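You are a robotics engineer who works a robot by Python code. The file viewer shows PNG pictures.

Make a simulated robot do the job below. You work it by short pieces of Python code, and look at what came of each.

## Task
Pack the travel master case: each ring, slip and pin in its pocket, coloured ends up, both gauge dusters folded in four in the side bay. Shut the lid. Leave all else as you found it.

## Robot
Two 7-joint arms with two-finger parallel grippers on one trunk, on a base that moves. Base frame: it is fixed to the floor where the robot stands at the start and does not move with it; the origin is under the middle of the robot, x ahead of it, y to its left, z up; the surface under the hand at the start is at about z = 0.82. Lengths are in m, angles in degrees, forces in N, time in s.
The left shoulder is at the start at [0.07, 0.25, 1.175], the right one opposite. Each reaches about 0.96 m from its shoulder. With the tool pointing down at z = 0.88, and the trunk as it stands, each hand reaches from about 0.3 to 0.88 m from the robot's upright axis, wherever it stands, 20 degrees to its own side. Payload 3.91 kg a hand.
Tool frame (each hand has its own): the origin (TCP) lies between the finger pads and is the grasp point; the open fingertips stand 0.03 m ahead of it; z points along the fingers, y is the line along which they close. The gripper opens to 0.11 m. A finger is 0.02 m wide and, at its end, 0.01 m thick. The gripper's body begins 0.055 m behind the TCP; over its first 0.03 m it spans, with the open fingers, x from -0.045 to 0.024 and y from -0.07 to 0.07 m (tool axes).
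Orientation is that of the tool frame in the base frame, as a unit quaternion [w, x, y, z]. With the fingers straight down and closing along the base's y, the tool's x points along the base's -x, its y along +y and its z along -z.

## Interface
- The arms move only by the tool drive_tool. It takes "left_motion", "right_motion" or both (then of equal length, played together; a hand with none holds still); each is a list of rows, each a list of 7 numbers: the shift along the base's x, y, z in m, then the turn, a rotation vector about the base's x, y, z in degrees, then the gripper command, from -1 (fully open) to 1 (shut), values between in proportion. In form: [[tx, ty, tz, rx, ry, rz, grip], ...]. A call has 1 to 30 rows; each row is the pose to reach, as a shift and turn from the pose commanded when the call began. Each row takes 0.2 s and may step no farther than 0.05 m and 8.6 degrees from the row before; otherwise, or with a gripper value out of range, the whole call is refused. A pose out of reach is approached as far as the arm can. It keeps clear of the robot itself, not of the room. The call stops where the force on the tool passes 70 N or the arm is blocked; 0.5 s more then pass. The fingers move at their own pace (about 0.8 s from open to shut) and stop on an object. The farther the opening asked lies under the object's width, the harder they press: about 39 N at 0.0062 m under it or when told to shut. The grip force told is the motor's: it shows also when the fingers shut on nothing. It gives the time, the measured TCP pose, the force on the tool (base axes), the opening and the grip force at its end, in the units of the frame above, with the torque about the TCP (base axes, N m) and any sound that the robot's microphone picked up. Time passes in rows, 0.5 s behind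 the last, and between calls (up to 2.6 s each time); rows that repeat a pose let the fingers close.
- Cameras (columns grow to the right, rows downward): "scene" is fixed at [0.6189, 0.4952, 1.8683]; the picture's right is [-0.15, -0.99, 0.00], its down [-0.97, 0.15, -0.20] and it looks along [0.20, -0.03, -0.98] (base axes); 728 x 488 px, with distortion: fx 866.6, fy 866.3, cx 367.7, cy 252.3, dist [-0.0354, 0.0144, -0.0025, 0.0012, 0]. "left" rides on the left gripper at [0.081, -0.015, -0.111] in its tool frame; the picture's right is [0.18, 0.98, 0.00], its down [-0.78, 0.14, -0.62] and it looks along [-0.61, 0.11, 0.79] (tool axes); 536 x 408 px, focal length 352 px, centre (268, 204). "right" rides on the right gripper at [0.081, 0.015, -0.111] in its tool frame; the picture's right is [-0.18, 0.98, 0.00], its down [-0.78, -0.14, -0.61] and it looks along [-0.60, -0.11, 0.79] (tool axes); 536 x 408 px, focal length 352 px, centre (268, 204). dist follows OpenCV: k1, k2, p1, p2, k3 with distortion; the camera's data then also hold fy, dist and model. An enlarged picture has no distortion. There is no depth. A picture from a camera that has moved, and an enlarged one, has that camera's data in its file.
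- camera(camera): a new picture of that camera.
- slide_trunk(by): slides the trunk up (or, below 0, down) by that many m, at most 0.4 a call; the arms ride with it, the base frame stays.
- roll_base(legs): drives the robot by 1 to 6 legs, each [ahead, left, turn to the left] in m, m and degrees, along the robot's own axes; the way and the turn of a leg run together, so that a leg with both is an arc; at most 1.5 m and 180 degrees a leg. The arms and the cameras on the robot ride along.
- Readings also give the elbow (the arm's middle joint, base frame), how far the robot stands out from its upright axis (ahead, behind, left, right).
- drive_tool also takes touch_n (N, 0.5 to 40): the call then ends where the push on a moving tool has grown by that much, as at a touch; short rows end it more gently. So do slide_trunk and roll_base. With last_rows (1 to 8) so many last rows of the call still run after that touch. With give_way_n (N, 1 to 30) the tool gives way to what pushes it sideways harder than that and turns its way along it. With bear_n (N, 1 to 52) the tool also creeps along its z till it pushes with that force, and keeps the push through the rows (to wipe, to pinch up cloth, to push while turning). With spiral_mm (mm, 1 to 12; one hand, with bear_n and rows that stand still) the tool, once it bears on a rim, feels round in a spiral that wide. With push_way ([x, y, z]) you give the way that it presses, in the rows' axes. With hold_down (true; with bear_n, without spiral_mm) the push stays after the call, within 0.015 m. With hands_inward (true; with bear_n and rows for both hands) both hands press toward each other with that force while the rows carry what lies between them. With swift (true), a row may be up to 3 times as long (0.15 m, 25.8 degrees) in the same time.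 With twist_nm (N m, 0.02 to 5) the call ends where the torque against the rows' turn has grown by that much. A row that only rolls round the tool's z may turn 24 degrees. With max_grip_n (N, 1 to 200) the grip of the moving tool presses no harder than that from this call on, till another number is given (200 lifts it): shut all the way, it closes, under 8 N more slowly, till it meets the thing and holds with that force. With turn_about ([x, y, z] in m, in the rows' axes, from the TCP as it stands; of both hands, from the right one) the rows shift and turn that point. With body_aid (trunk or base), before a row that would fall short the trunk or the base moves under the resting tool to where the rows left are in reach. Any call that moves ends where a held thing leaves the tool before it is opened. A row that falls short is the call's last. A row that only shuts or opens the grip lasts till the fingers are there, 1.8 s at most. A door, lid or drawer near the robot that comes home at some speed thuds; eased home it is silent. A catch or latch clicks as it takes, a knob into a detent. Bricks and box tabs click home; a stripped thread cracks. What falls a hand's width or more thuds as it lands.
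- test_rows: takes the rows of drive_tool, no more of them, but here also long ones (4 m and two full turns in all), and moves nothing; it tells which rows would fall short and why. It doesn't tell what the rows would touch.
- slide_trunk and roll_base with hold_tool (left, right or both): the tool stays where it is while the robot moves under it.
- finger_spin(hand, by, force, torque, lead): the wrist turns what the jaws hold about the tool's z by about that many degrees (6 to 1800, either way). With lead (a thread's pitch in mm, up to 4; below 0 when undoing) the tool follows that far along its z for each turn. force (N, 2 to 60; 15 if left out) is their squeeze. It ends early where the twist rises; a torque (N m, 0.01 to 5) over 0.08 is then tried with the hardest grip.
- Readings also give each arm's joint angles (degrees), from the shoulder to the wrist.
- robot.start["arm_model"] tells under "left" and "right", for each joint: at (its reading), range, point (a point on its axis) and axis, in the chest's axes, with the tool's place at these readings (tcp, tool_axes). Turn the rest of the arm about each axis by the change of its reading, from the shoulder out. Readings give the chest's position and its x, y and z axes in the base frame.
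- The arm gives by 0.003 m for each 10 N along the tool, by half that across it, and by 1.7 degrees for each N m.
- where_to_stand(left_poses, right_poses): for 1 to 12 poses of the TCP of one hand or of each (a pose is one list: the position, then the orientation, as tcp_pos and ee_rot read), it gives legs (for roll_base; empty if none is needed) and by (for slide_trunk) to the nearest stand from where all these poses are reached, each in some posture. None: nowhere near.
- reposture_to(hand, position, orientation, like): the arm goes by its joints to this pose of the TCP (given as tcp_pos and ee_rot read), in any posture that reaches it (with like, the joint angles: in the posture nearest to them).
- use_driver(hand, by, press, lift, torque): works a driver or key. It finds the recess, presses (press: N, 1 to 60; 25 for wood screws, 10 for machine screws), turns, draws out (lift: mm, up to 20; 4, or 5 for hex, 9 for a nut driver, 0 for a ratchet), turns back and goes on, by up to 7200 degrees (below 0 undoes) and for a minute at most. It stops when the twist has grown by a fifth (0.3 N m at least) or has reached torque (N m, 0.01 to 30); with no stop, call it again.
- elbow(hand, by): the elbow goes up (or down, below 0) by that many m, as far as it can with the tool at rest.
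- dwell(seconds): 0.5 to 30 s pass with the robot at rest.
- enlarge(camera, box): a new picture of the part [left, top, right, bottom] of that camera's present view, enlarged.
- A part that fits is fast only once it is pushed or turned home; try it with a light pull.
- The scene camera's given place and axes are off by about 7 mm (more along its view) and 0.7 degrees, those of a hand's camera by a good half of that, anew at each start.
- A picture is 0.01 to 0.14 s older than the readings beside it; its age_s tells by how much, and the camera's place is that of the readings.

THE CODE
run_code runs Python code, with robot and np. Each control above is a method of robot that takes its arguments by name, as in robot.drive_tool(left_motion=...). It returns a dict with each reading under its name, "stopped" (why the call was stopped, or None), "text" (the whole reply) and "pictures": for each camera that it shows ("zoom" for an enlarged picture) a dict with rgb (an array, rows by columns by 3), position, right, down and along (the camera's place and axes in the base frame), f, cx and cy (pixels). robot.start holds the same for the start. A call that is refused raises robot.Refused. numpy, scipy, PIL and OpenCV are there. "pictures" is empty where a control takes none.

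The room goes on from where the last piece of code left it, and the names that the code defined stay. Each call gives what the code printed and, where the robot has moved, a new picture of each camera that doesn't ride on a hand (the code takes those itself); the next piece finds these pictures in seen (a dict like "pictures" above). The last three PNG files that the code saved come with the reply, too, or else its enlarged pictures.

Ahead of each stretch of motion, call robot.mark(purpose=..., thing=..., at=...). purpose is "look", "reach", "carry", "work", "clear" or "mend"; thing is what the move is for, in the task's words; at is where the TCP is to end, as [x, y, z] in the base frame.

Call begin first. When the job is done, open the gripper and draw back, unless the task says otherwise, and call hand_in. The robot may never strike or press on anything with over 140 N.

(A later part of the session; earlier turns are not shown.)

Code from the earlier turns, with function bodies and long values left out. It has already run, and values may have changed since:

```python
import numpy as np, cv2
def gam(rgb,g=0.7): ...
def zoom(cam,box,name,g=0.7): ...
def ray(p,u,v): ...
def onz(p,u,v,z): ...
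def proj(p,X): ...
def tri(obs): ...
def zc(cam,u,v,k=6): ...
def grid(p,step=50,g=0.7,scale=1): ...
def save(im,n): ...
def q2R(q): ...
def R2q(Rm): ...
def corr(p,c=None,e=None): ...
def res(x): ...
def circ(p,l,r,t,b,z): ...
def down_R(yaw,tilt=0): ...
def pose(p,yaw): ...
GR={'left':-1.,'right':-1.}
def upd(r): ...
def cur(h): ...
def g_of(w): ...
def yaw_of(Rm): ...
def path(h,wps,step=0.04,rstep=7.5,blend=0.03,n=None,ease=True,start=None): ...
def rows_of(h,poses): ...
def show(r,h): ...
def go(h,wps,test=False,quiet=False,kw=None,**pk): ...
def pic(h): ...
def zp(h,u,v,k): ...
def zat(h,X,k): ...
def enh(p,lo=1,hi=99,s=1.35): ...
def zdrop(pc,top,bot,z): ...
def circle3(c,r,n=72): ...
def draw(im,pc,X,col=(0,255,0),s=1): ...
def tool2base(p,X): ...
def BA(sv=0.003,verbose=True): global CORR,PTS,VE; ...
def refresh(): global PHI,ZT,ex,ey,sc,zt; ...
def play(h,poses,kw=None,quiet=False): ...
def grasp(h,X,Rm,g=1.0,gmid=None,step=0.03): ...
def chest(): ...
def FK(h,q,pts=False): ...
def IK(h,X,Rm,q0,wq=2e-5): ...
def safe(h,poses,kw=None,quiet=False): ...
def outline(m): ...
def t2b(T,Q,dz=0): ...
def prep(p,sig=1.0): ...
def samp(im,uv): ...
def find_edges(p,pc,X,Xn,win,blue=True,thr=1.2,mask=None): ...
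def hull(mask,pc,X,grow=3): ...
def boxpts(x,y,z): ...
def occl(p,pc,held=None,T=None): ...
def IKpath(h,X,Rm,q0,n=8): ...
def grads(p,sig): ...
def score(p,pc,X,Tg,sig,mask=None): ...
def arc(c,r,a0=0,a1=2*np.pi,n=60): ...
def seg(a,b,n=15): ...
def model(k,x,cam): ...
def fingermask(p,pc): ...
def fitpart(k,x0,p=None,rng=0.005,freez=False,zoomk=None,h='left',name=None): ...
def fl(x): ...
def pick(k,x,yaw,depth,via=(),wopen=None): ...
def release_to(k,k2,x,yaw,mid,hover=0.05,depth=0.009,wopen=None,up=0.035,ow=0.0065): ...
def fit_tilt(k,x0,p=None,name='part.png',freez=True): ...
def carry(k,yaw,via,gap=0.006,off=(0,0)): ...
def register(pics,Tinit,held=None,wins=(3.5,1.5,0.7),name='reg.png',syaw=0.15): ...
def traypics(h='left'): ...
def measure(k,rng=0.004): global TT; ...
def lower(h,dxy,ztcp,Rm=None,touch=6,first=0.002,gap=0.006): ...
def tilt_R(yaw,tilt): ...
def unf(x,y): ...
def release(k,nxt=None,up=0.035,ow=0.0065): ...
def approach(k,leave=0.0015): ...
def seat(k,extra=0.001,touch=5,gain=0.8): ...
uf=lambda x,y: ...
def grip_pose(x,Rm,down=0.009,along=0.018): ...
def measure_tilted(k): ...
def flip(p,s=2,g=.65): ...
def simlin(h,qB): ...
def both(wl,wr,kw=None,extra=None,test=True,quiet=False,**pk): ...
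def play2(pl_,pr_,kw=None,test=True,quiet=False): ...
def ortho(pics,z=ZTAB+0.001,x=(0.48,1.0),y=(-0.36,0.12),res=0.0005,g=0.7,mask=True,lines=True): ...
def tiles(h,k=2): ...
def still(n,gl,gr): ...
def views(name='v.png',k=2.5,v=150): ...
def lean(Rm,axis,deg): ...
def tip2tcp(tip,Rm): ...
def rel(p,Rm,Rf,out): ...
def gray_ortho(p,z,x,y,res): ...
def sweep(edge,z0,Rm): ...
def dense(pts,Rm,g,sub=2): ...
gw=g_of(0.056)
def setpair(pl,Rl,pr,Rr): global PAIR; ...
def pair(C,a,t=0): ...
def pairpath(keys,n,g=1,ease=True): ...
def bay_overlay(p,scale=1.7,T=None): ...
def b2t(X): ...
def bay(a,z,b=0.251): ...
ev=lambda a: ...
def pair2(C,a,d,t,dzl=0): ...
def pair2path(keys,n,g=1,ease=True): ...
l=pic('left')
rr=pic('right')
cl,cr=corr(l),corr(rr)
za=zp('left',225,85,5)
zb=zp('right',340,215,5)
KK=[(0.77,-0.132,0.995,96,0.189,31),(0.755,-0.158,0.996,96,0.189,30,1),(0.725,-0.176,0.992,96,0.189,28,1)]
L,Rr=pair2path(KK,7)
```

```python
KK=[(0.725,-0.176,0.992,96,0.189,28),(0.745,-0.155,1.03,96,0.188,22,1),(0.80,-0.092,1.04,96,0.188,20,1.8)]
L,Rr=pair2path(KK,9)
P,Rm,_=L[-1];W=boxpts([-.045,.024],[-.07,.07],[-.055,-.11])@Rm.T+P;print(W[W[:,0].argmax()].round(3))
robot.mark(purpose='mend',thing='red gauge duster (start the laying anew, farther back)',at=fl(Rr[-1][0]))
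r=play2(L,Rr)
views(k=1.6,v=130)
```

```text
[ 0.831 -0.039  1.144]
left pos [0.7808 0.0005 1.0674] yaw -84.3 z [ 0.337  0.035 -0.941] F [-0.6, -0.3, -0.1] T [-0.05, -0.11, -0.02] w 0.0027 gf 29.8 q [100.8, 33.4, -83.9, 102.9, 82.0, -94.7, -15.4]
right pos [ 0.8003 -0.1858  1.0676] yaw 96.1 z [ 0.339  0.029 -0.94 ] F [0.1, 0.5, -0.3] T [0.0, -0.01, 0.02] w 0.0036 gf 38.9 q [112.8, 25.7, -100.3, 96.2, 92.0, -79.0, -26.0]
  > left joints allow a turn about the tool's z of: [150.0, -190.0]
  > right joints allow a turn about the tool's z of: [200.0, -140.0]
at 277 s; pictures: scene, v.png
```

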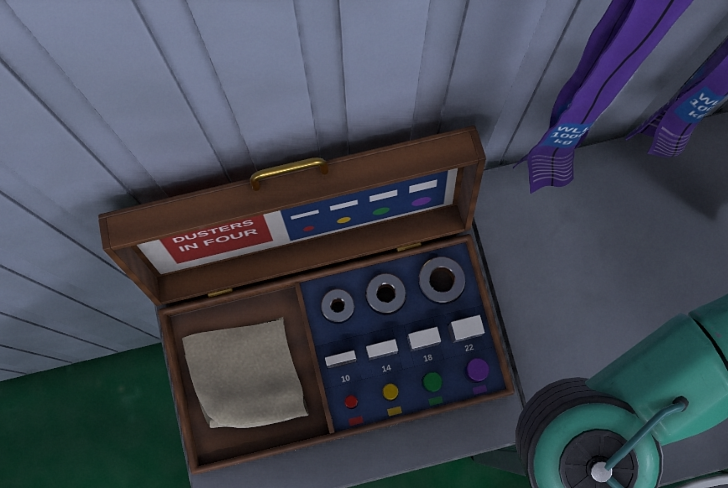

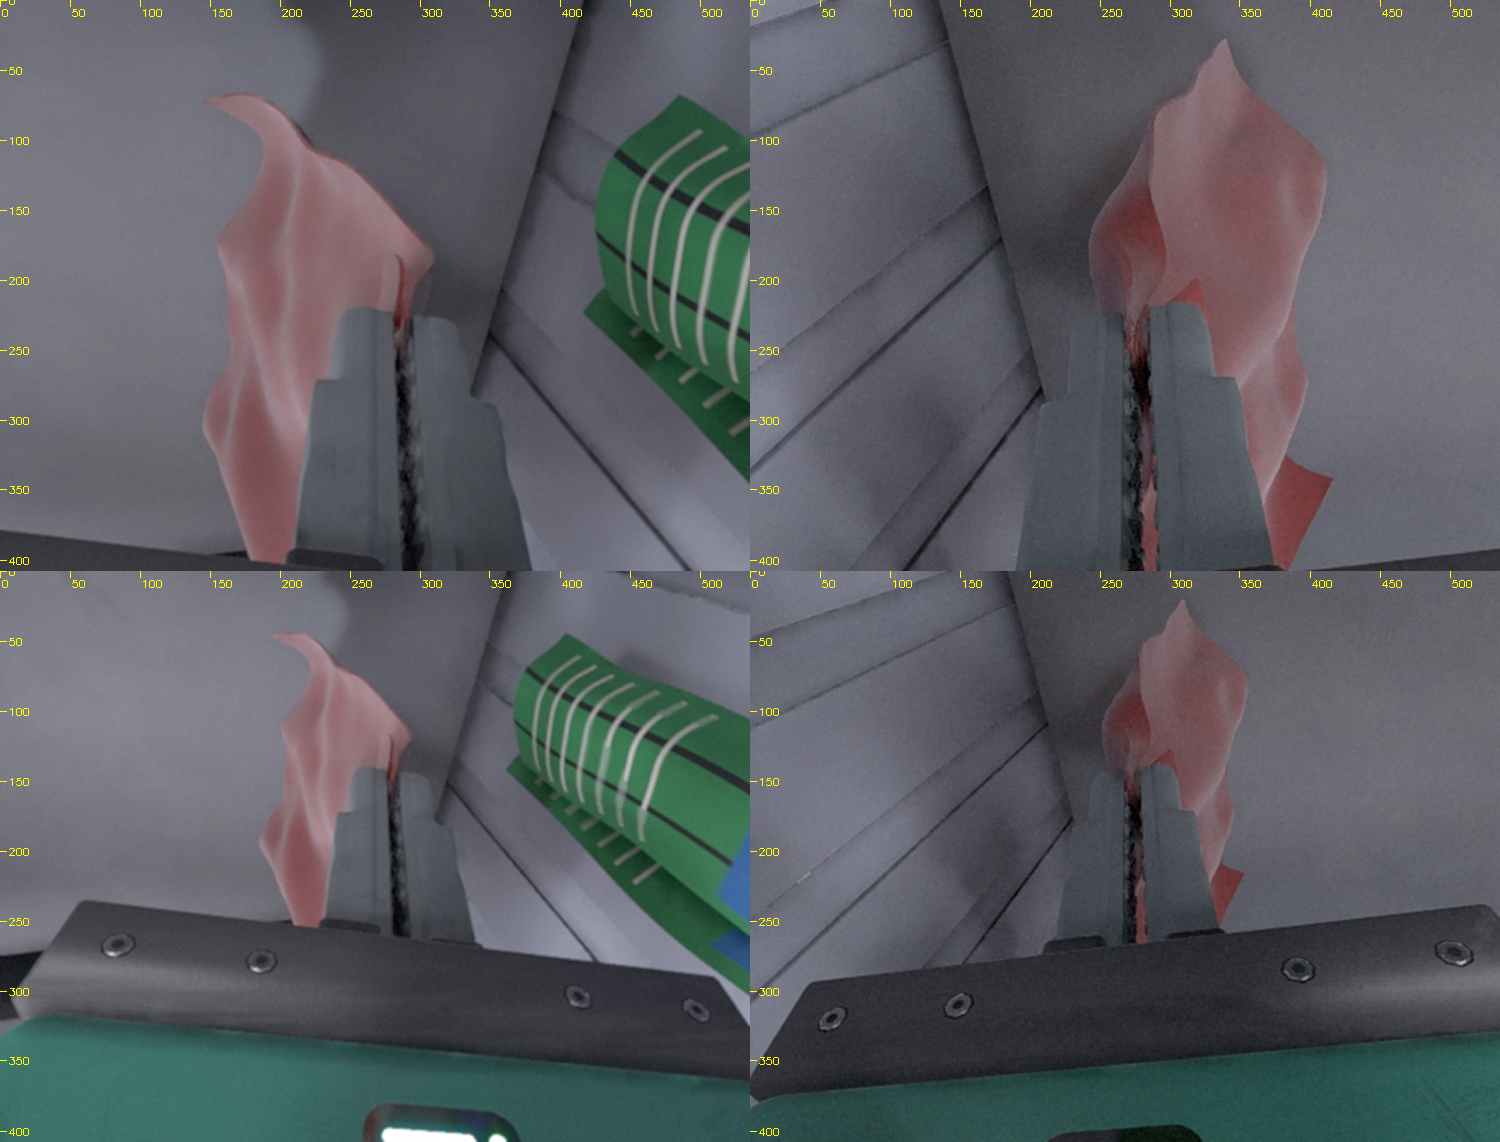

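```python
KK=[(0.80,-0.092,1.04,96,0.188,20),(0.798,-0.097,1.0,96,0.188,20,1),(0.786,-0.13,0.975,96,0.188,20,1.2),(0.745,-0.16,0.945,96,0.188,20,1.6)]
L,Rr=pair2path(KK,11)
robot.mark(purpose='work',thing='red gauge duster (lay it out flat)',at=fl(Rr[-1][0]))
r=play2(L,Rr)
views(k=1.6,v=130)
```

```text
left pos [ 0.7247 -0.0676  0.9739] yaw -83.7 z [ 0.345  0.037 -0.938] F [-0.1, -0.6, 0.3] T [-0.07, -0.05, -0.03] w 0.0027 gf 29.8 q [94.4, 27.1, -88.9, 111.5, 74.3, -91.6, 0.6]
right pos [ 0.7444 -0.2554  0.9741] yaw 95.9 z [ 0.343  0.036 -0.939] F [0.2, 0.8, -0.2] T [0.03, 0.0, 0.03] w 0.0036 gf 39.1 q [108.3, 38.1, -105.9, 113.5, 82.2, -72.9, -19.4]
  > left joints allow a turn about the tool's z of: [170.0, -180.0]
  > right joints allow a turn about the tool's z of: [190.0, -150.0]
at 280 s; pictures: scene, v.png
```

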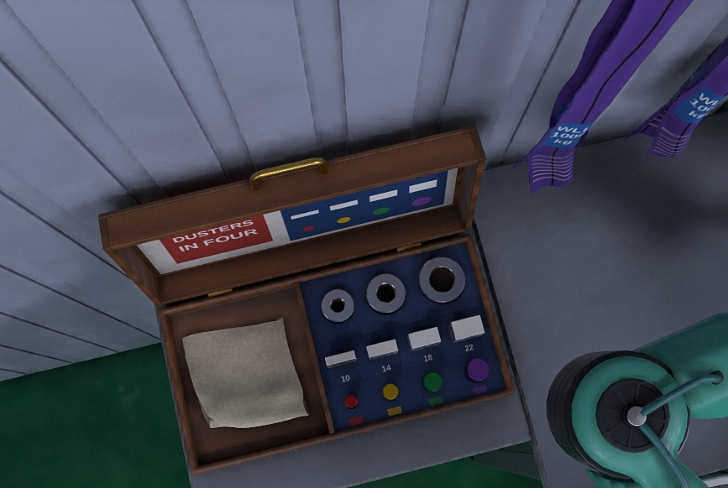

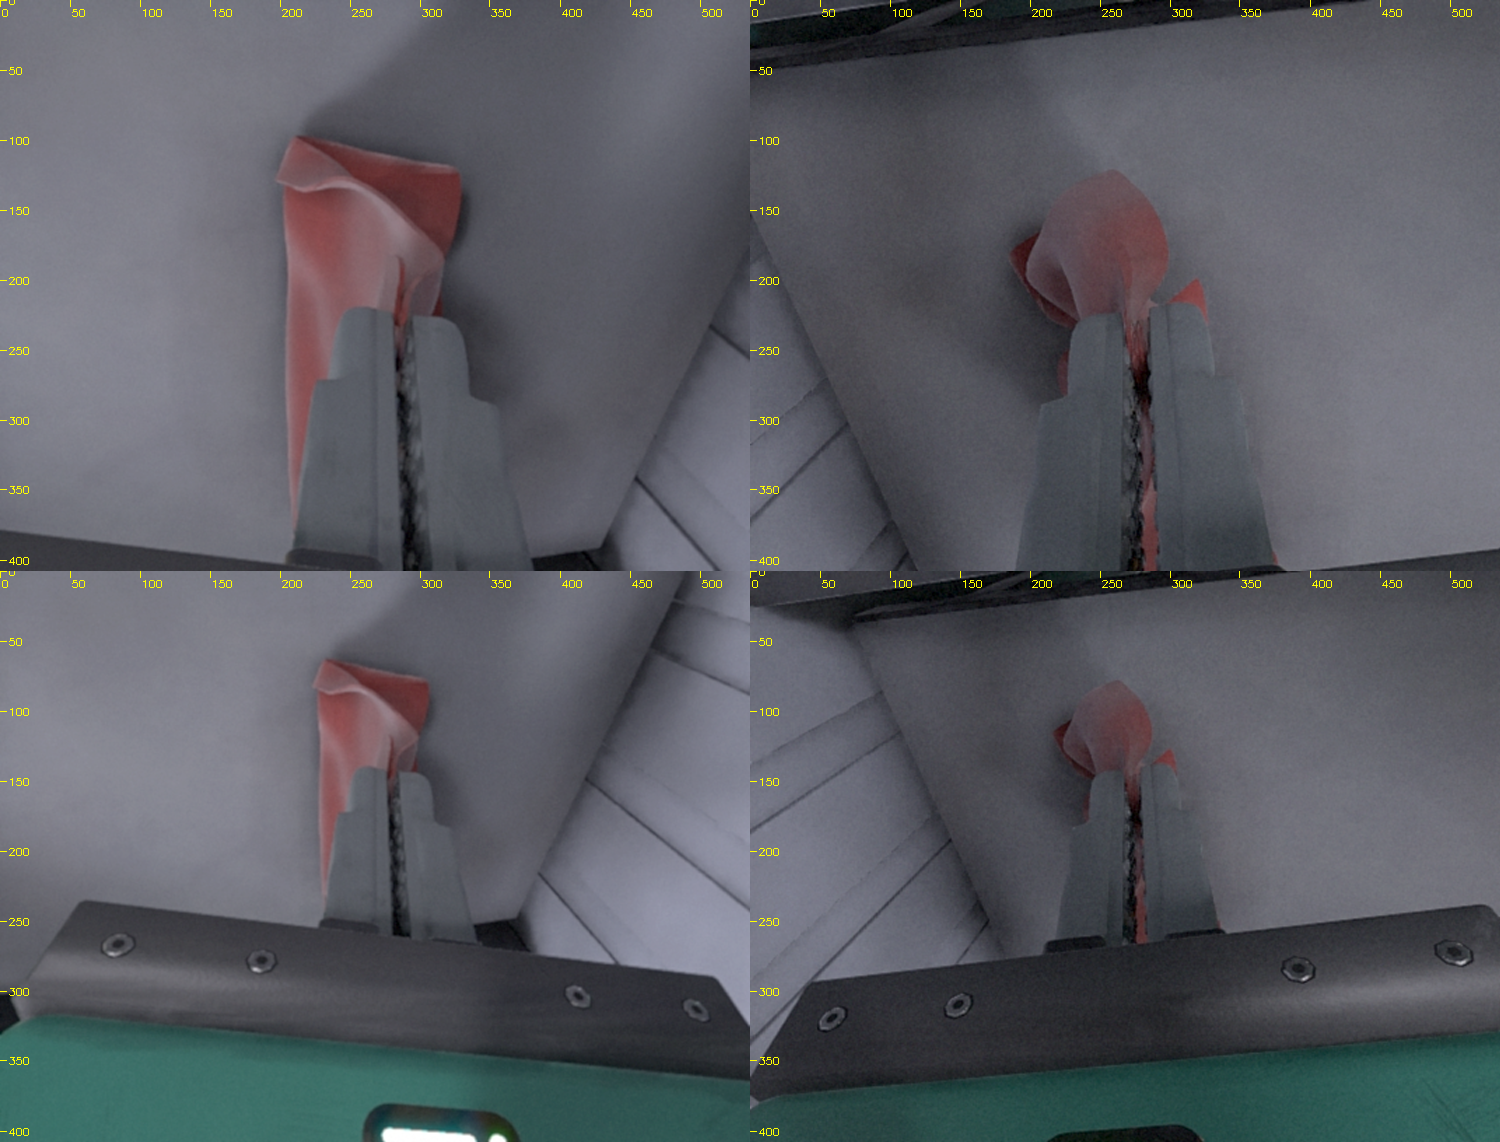

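```python
save(np.hstack([grid(zp('left',265,110,3.2),scale=1.7,g=0.7),grid(zp('right',255,120,4),scale=1.7,g=0.6)]),'z.png')
cl=corr(pic('left'));cr=corr(pic('right'))
print([onz(cl,u,v,0.822).round(3) for u,v in[(305,78),(233,62),(225,82),(229,230)]],[onz(cr,u,v,0.822).round(3) for u,v in[(216,115),(262,78),(232,105)]])
```

```text
[array([ 0.809, -0.064,  0.822]), array([ 0.748, -0.062,  0.822]), array([ 0.746, -0.077,  0.822]), array([ 0.782, -0.226,  0.822])] [array([ 0.853, -0.209,  0.822]), array([ 0.807, -0.244,  0.822]), array([ 0.836, -0.22 ,  0.822])]
at 280 s; pictures: z.png
```

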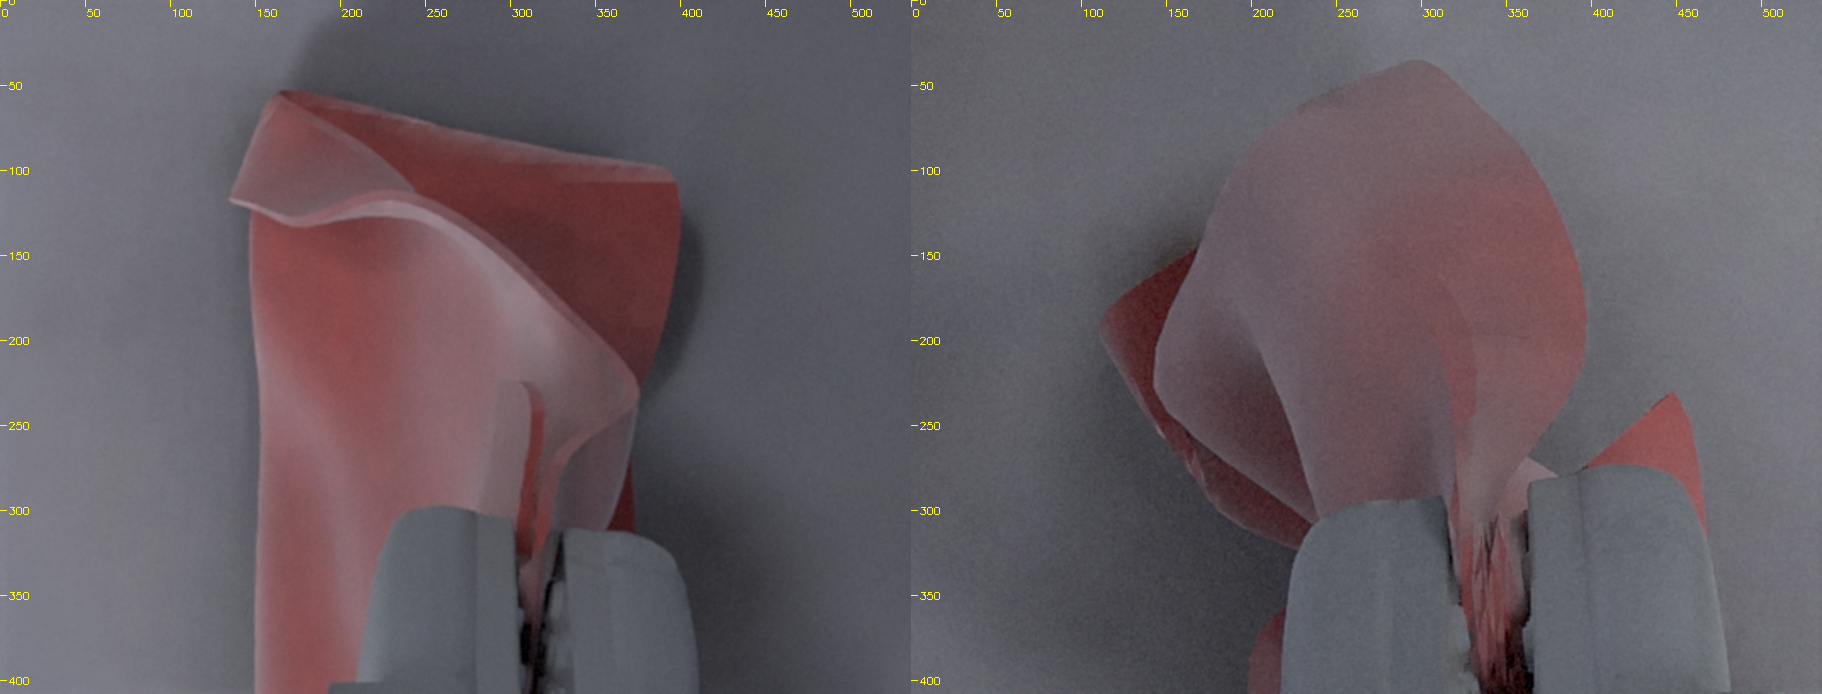

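```python
KK=[(0.745,-0.16,0.945,96,0.188,20),(0.70,-0.162,1.035,96,0.188,10,1),(0.555,-0.175,1.045,96,0.188,-8,1.5)]
L,Rr=pair2path(KK,12)
robot.mark(purpose='mend',thing='red gauge duster (lift it to lay it with its curled edges up)',at=fl(Rr[-1][0]))
r=play2(L,Rr)
views(k=1.6,v=130)
```

```text
left pos [ 0.5488 -0.081   1.0741] yaw -83.9 z [-0.143 -0.016 -0.99 ] F [0.5, -1.2, -0.3] T [-0.09, -0.01, 0.0] w 0.0027 gf 28.6 q [102.7, 26.1, -78.4, 119.8, 116.5, -96.9, 13.9]
right pos [ 0.5687 -0.268   1.0744] yaw 96.0 z [-0.143 -0.016 -0.99 ] F [0.0, 1.9, -0.3] T [-0.02, -0.04, 0.0] w 0.0035 gf 39.0 q [118.5, 42.2, -96.7, 123.3, 122.1, -91.5, -16.6]
  > left joints allow a turn about the tool's z of: [190.0, -200.0]
  > right joints allow a turn about the tool's z of: [220.0, -160.0]
at 284 s; pictures: scene, v.png
```

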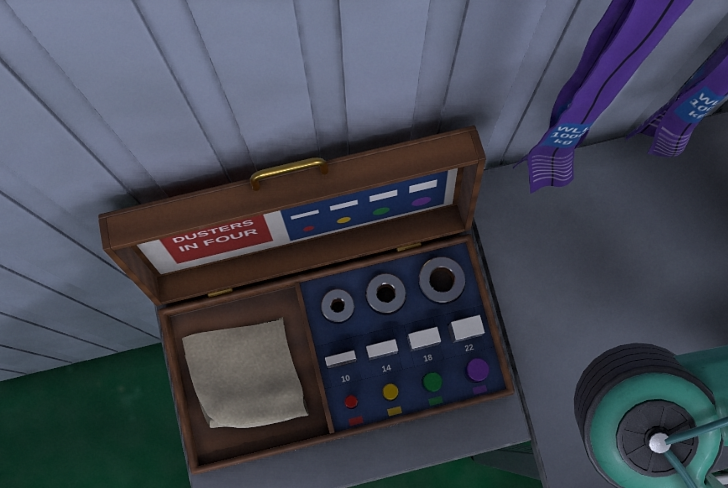

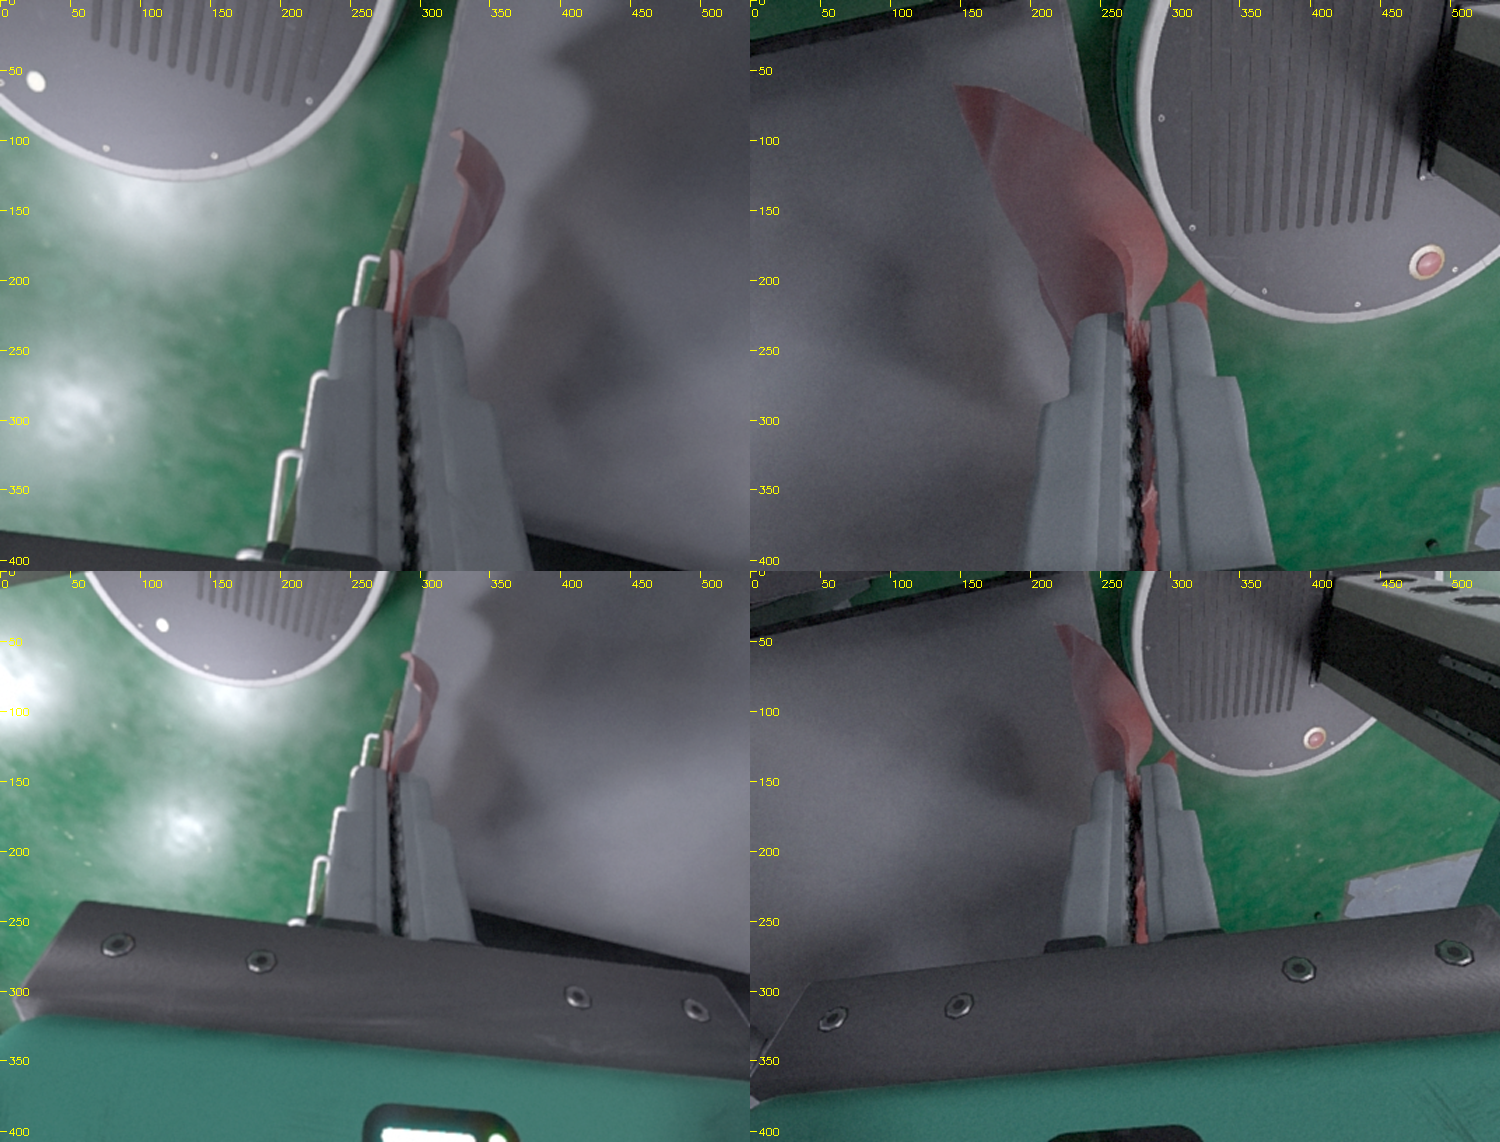

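```python
save(np.hstack([grid(zp('left',290,100,3.5),scale=1.7,g=0.6),grid(zp('right',255,95,3),scale=1.7,g=0.55)]),'z.png')
cl=corr(pic('left'));cr=corr(pic('right'))
for z in(0.835,0.85,0.865): print([onz(cl,u,v,z).round(3) for u,v in[(287,60),(312,84)]],[onz(cr,u,v,z).round(3) for u,v in[(220,38),(242,42)]])
```

```text
[array([ 0.532, -0.096,  0.835]), array([ 0.562, -0.109,  0.835])] [array([ 0.58 , -0.281,  0.835]), array([ 0.56 , -0.276,  0.835])]
[array([ 0.532, -0.092,  0.85 ]), array([ 0.561, -0.105,  0.85 ])] [array([ 0.58 , -0.284,  0.85 ]), array([ 0.561, -0.279,  0.85 ])]
[array([ 0.533, -0.088,  0.865]), array([ 0.56 , -0.1  ,  0.865])] [array([ 0.58 , -0.287,  0.865]), array([ 0.562, -0.282,  0.865])]
at 286 s; pictures: z.png
```

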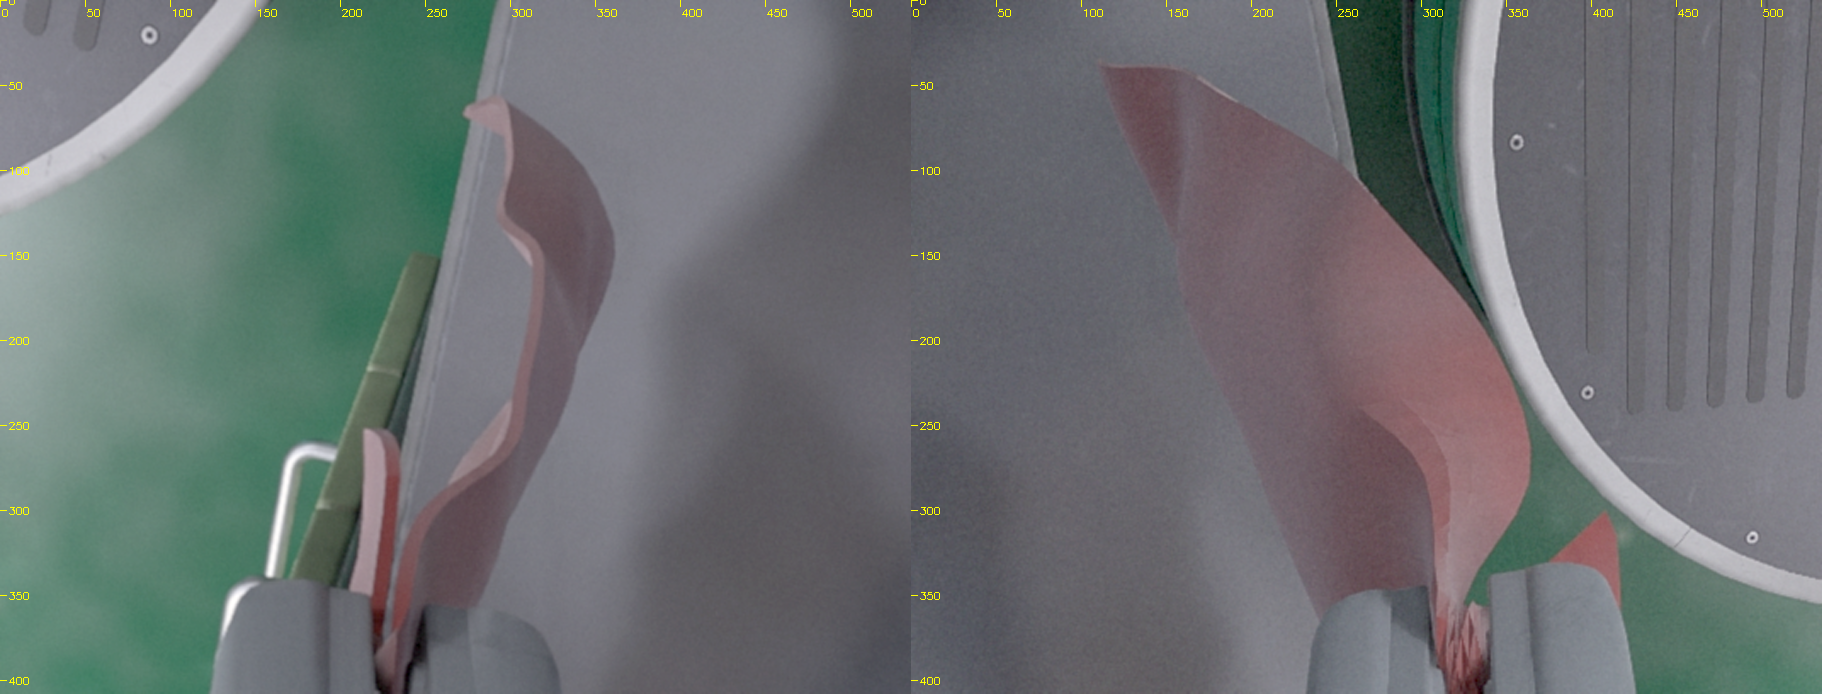

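```python
KK=[(0.555,-0.175,1.045,96,0.188,-8),(0.505,-0.172,1.04,96,0.188,-10,1.3),(0.50,-0.172,0.955,96,0.188,-12,1.8),(0.555,-0.168,0.91,96,0.188,-14,1.6),(0.68,-0.163,0.865,96,0.188,-12,3),(0.785,-0.16,0.836,96,0.188,-2,2.8)]
L,Rr=pair2path(KK,26)
P,Rm,_=L[-1];W=boxpts([-.045,.024],[-.07,.07],[-.055,-.11])@Rm.T+P;print(W[W[:,0].argmax()].round(3),W[:,1].max())
robot.mark(purpose='work',thing='red gauge duster (draw it over the bench edge and lay it flat)',at=fl(Rr[-1][0]))
r=play2(L,Rr)
views(k=1.6,v=130)
pl=tiles('left');pr=tiles('right')
save(np.hstack([ortho(q,z=0.8235,x=(0.52,0.88),y=(-0.34,0.02),res=0.0004,g=0.55) for q in(pl,pr)]),'o.png')
```

```text
[ 0.854 -0.103  0.973] -0.03482316252561929
left pos [ 0.7764 -0.0669  0.8656] yaw -84.2 z [-0.034 -0.002 -0.999] F [0.0, 0.1, 0.3] T [-0.08, 0.01, 0.01] w 0.0027 gf 29.4 q [86.8, 22.7, -93.9, 88.7, 88.8, -85.4, -17.8]
right pos [ 0.7967 -0.2528  0.8661] yaw 95.8 z [-0.039 -0.005 -0.999] F [-0.2, 0.7, 1.1] T [-0.05, 0.0, 0.01] w 0.0035 gf 39.3 q [97.6, 28.0, -109.5, 88.3, 99.1, -75.6, -38.7]
  > left joints allow a turn about the tool's z of: [150.0, -190.0]
  > right joints allow a turn about the tool's z of: [220.0, -130.0]
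at 291 s; pictures: scene, v.png, o.png
```

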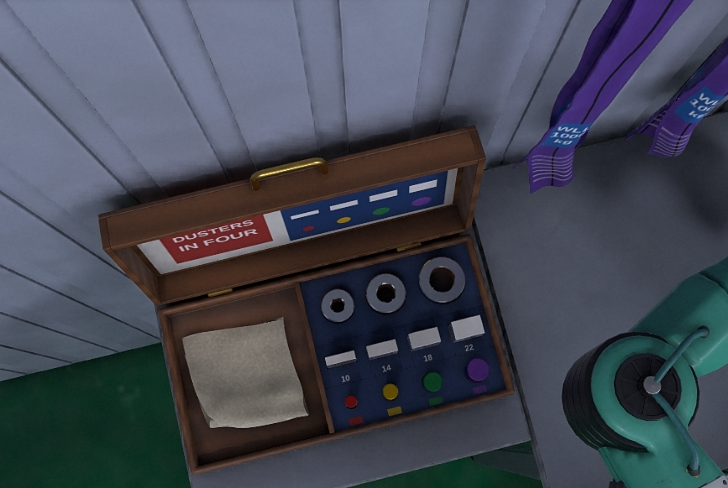

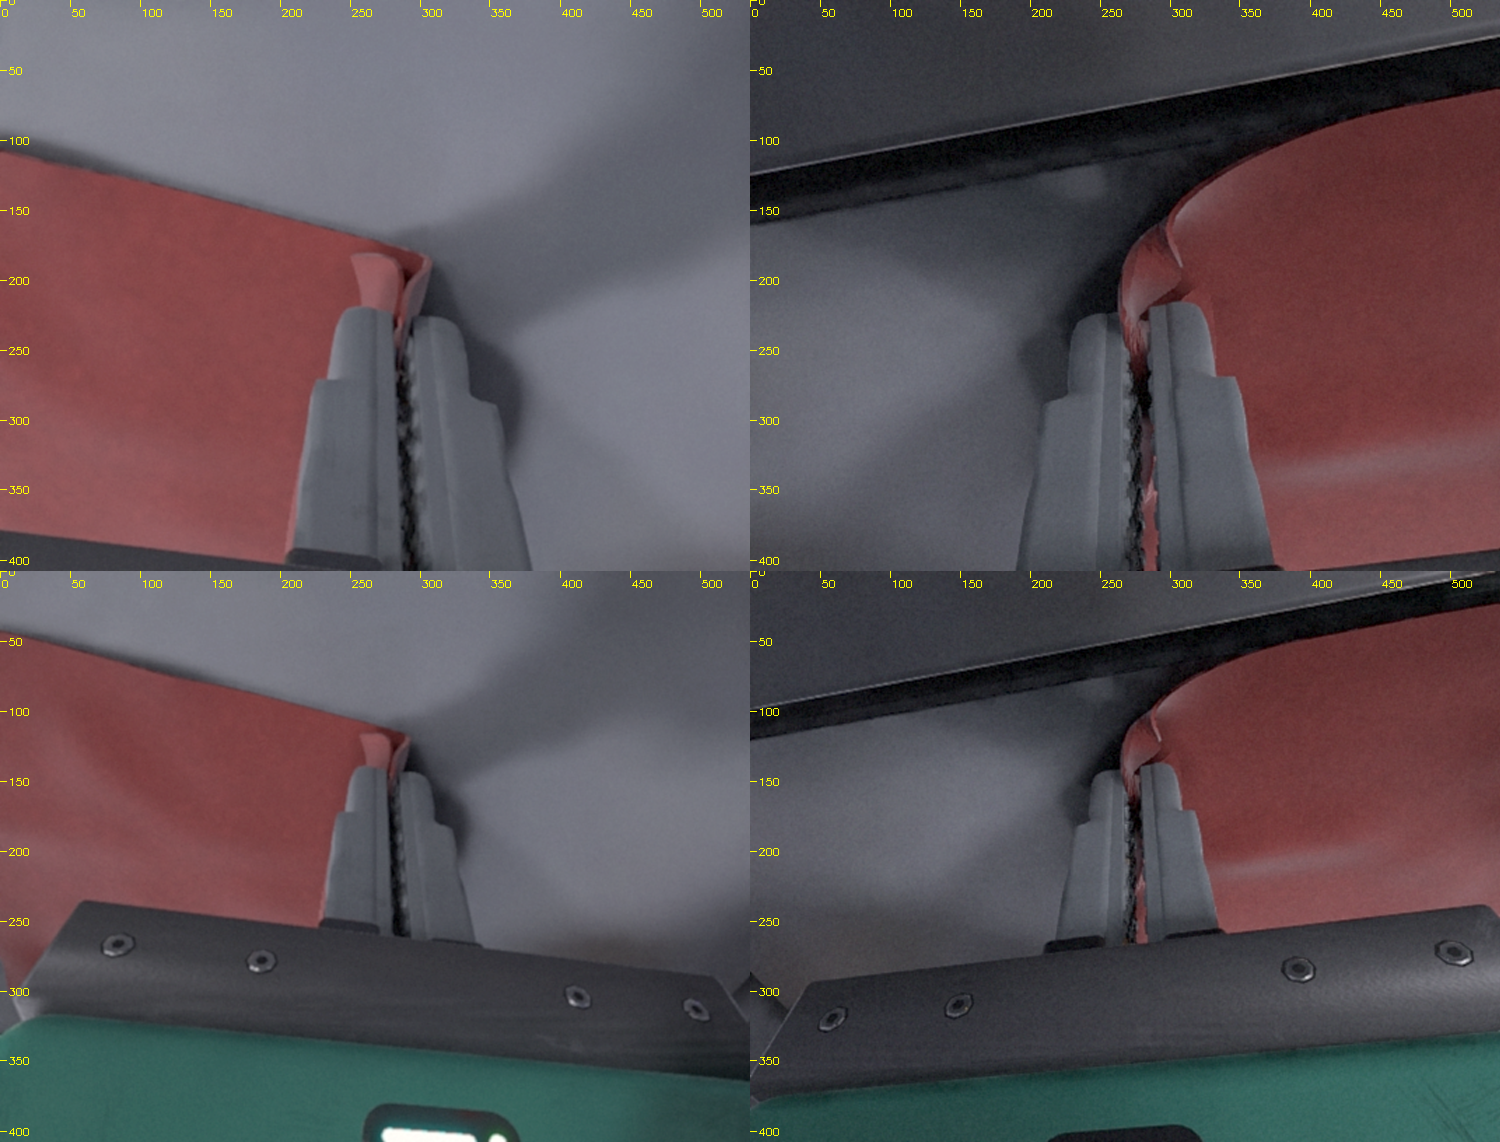

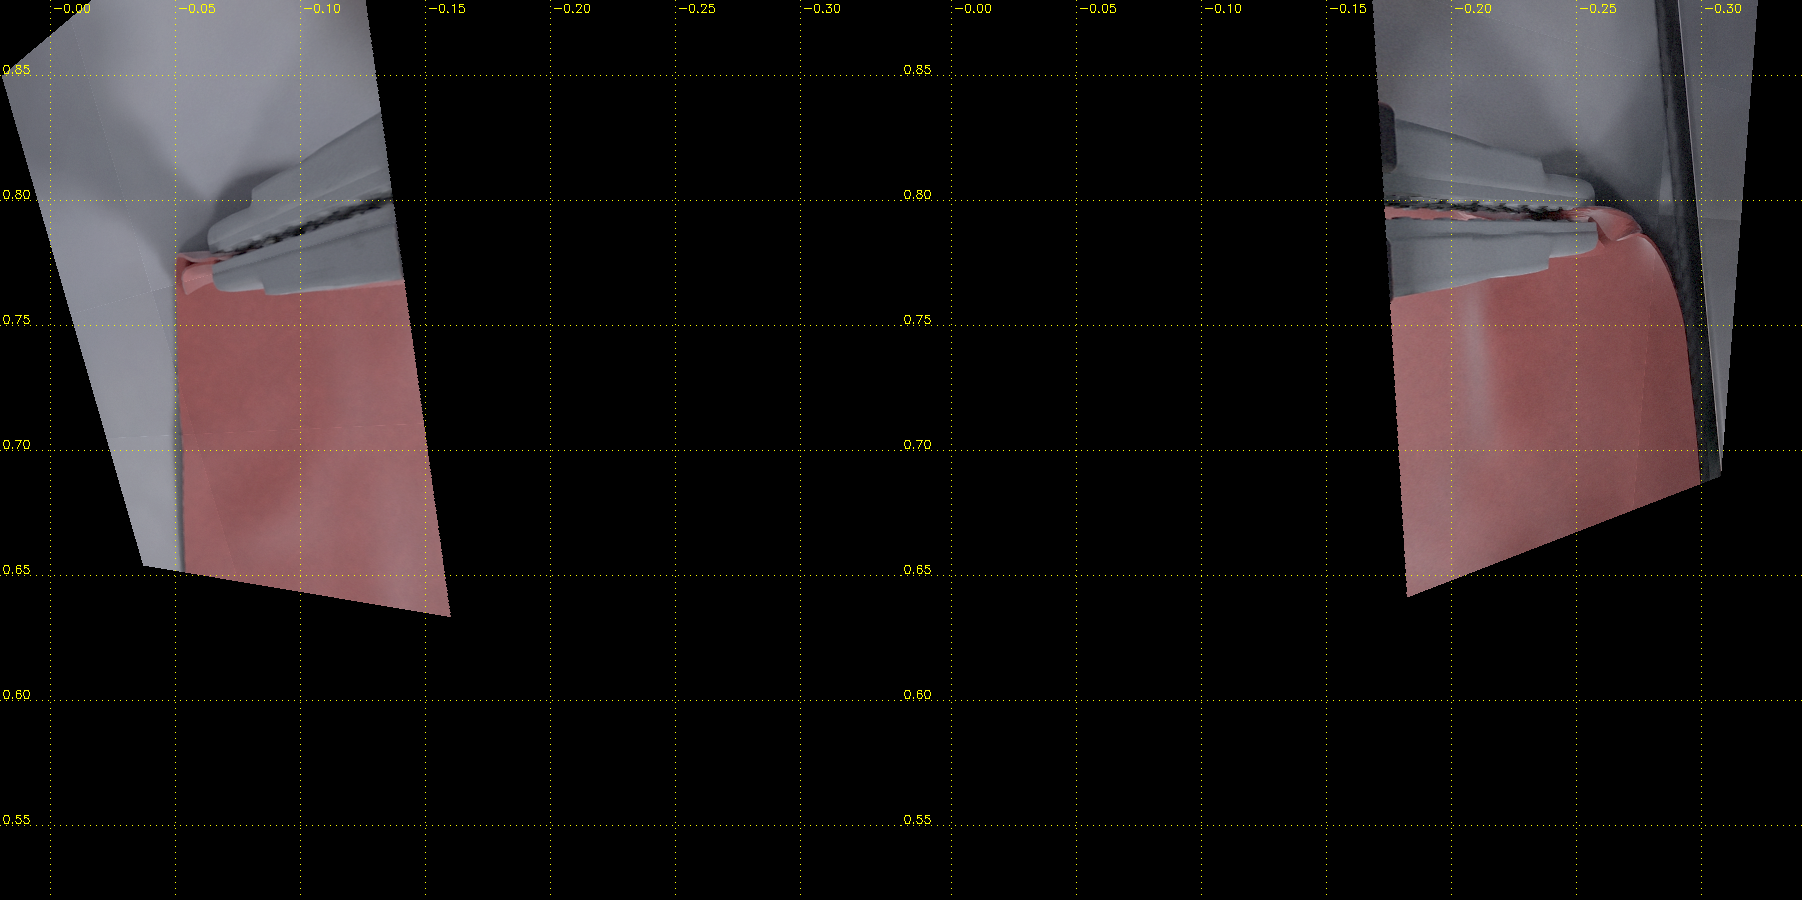

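```python
pl_,Rl_=cur('left');pr_,Rr_=cur('right')
RL1=down_R(-87);RR1=down_R(93)
HL=np.array([0.70,-0.070,0.925]);HR=np.array([0.712,-0.280,0.93])
robot.mark(purpose='clear',thing='red gauge duster (let go of the corners)',at=fl(pr_+[0,0,0.045]))
a=[(pl_+[0.002,0,0.001],Rl_,gw),(pl_+[0.006,0,0.003],Rl_,gw)];b=[(pr_+[0.002,0,0.001],Rr_,gw),(pr_+[0.006,0,0.003],Rr_,gw)]
GR['left']=GR['right']=gw
wl=[(pl_+[0.006,0,0.05],Rl_,gw,0.02),(HL,RL1,gw,0.03)];wr=[(pr_+[0.006,0,0.05],Rr_,gw,0.02),(HR,RR1,gw,0.03)]
n=8
a+=path('left',wl,start=a[-1][:2],n=n);b+=path('right',wr,start=b[-1][:2],n=n)
r=play2(a,b)
pl=tiles('left');pr=tiles('right')
save(np.hstack([grid(pl[0],scale=1.7,g=0.55),grid(pr[0],scale=1.7,g=0.55)]),'z.png')
save(np.hstack([ortho(q,z=0.8235,x=(0.52,0.88),y=(-0.34,0.02),res=0.0004,g=0.55) for q in(pl,pr)]),'o.png')
```

```text
left pos [ 0.7003 -0.0698  0.9261] yaw -86.9 z [ 0.001  0.001 -1.   ] F [0.1, 0.0, -0.1] T [-0.01, 0.0, -0.01] w 0.056 gf 0.0 q [91.4, 26.6, -91.3, 105.0, 90.7, -89.0, -8.1]
right pos [ 0.7114 -0.2811  0.9301] yaw 93.4 z [ 0.008  0.003 -1.   ] F [0.2, 0.3, -0.1] T [-0.04, 0.03, 0.0] w 0.0556 gf 0.0 q [105.0, 38.9, -107.9, 109.0, 97.9, -78.1, -26.2]
  > left joints allow a turn about the tool's z of: [160.0, -180.0]
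  > right joints allow a turn about the tool's z of: [200.0, -140.0]
at 294 s; pictures: scene, z.png, o.png
```

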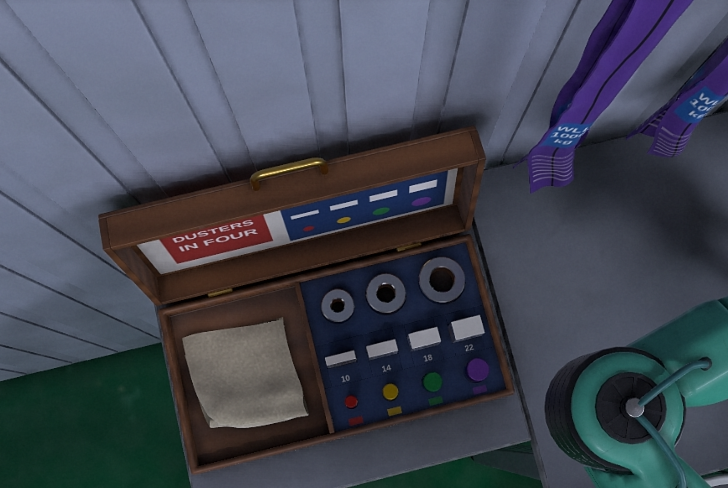

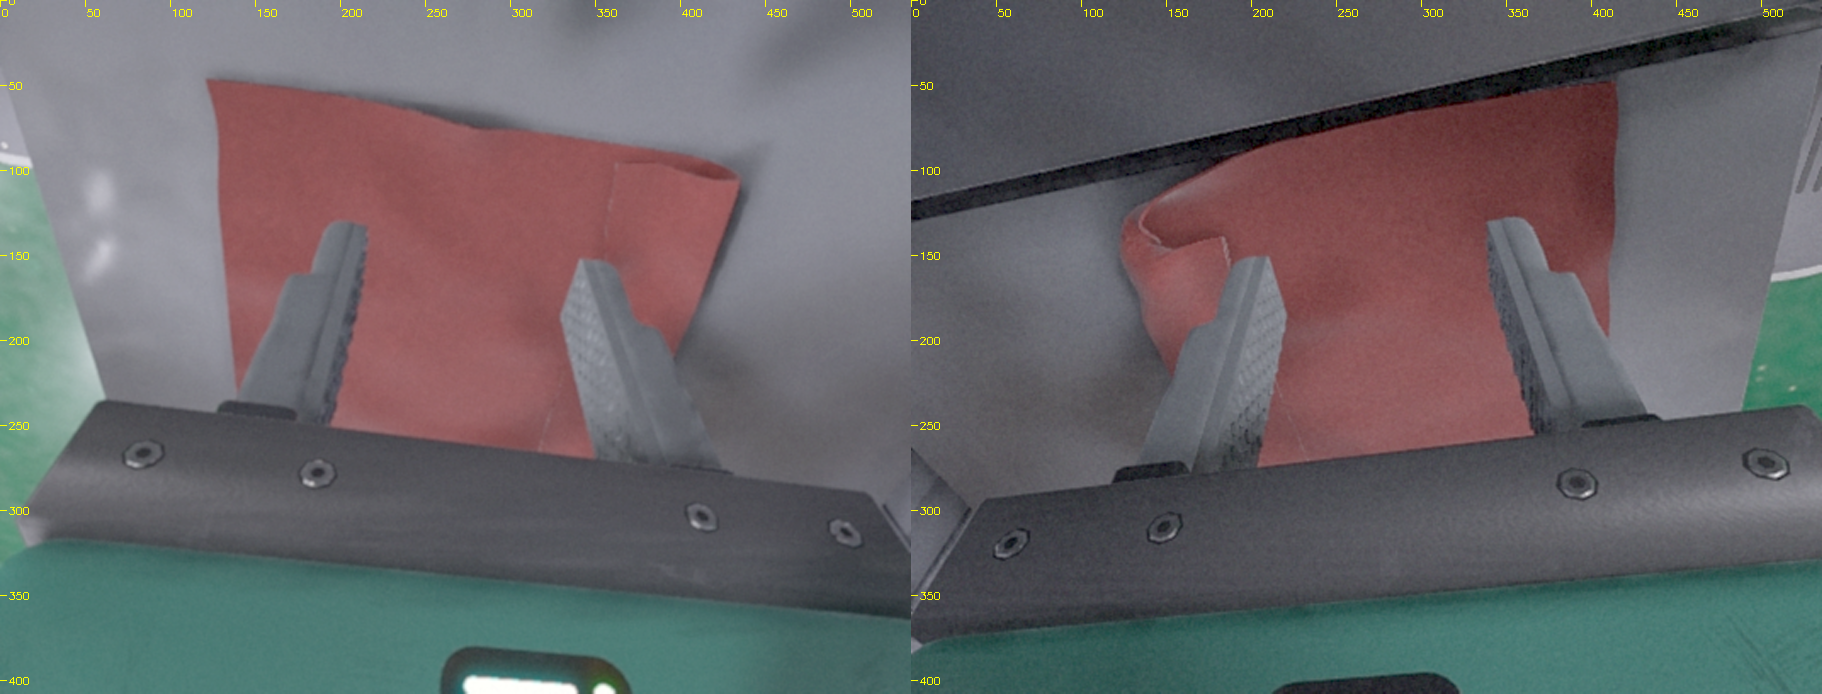

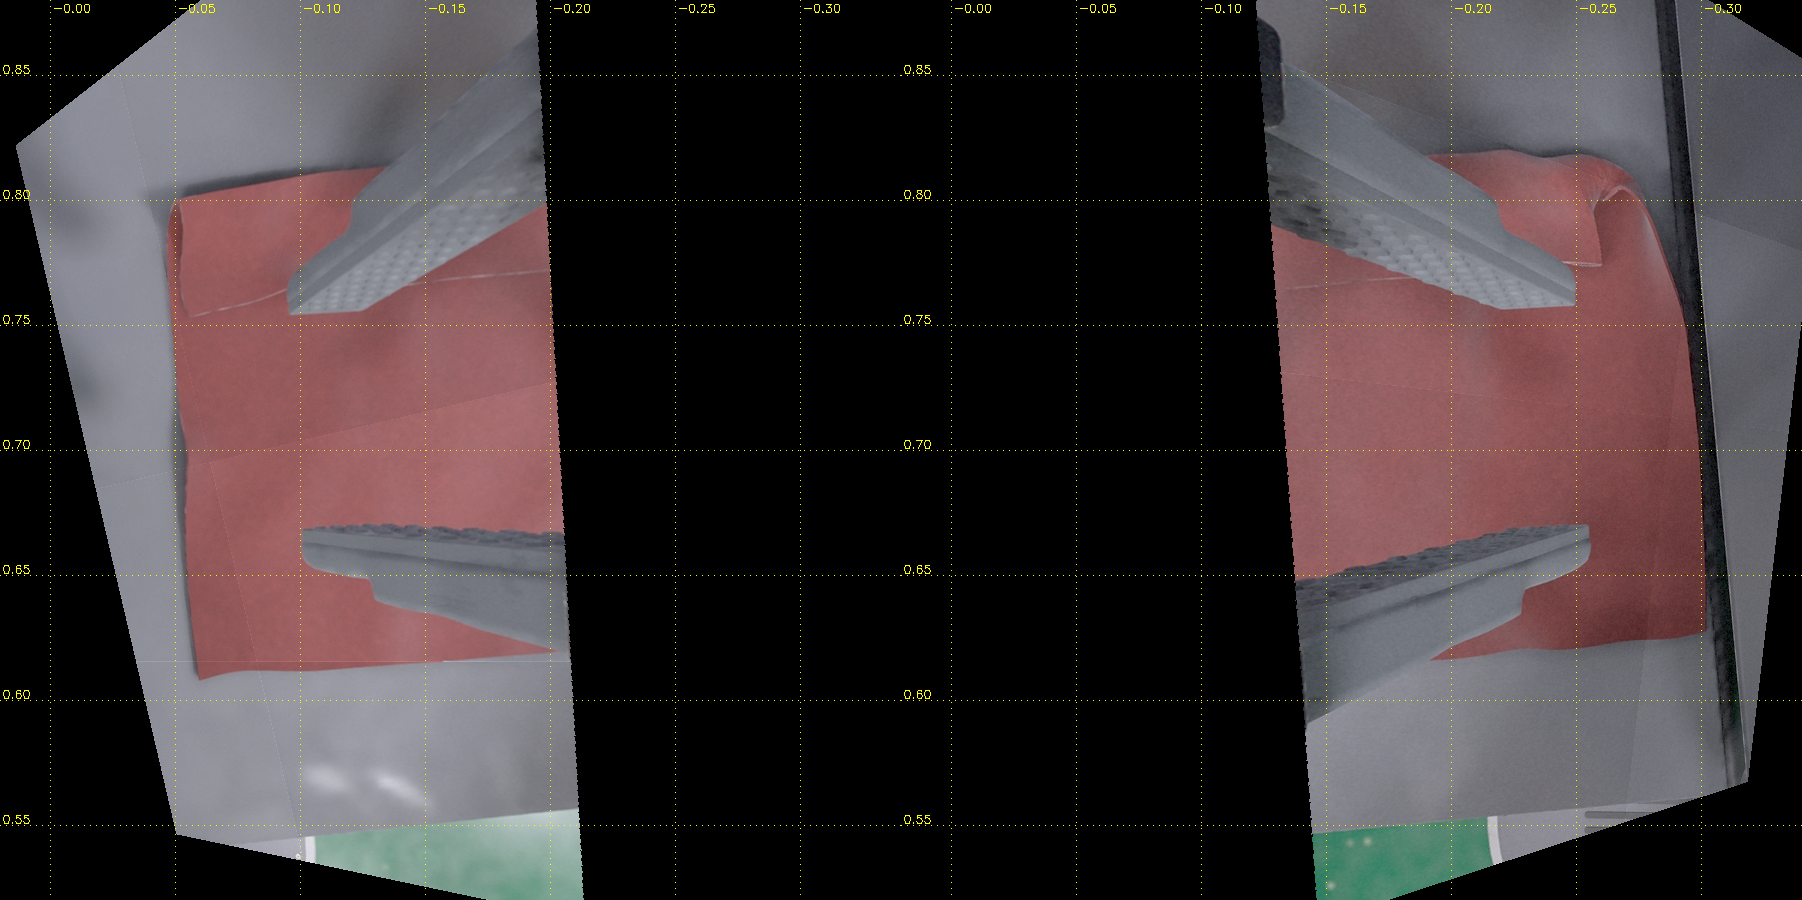

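```python
save(np.hstack([grid(zat('left',[0.78,-0.075,0.826],4),scale=1.7,g=0.7),grid(zat('right',[0.79,-0.262,0.826],4),scale=1.7,g=0.6)]),'z.png')
save(np.hstack([grid(zat('left',[0.77,-0.175,0.826],5),scale=1.7,g=0.7),grid(zat('right',[0.767,-0.165,0.826],5),scale=1.7,g=0.6)]),'v.png')
HH=(pl,pr)
```

```text
at 294 s; pictures: z.png, v.png
```

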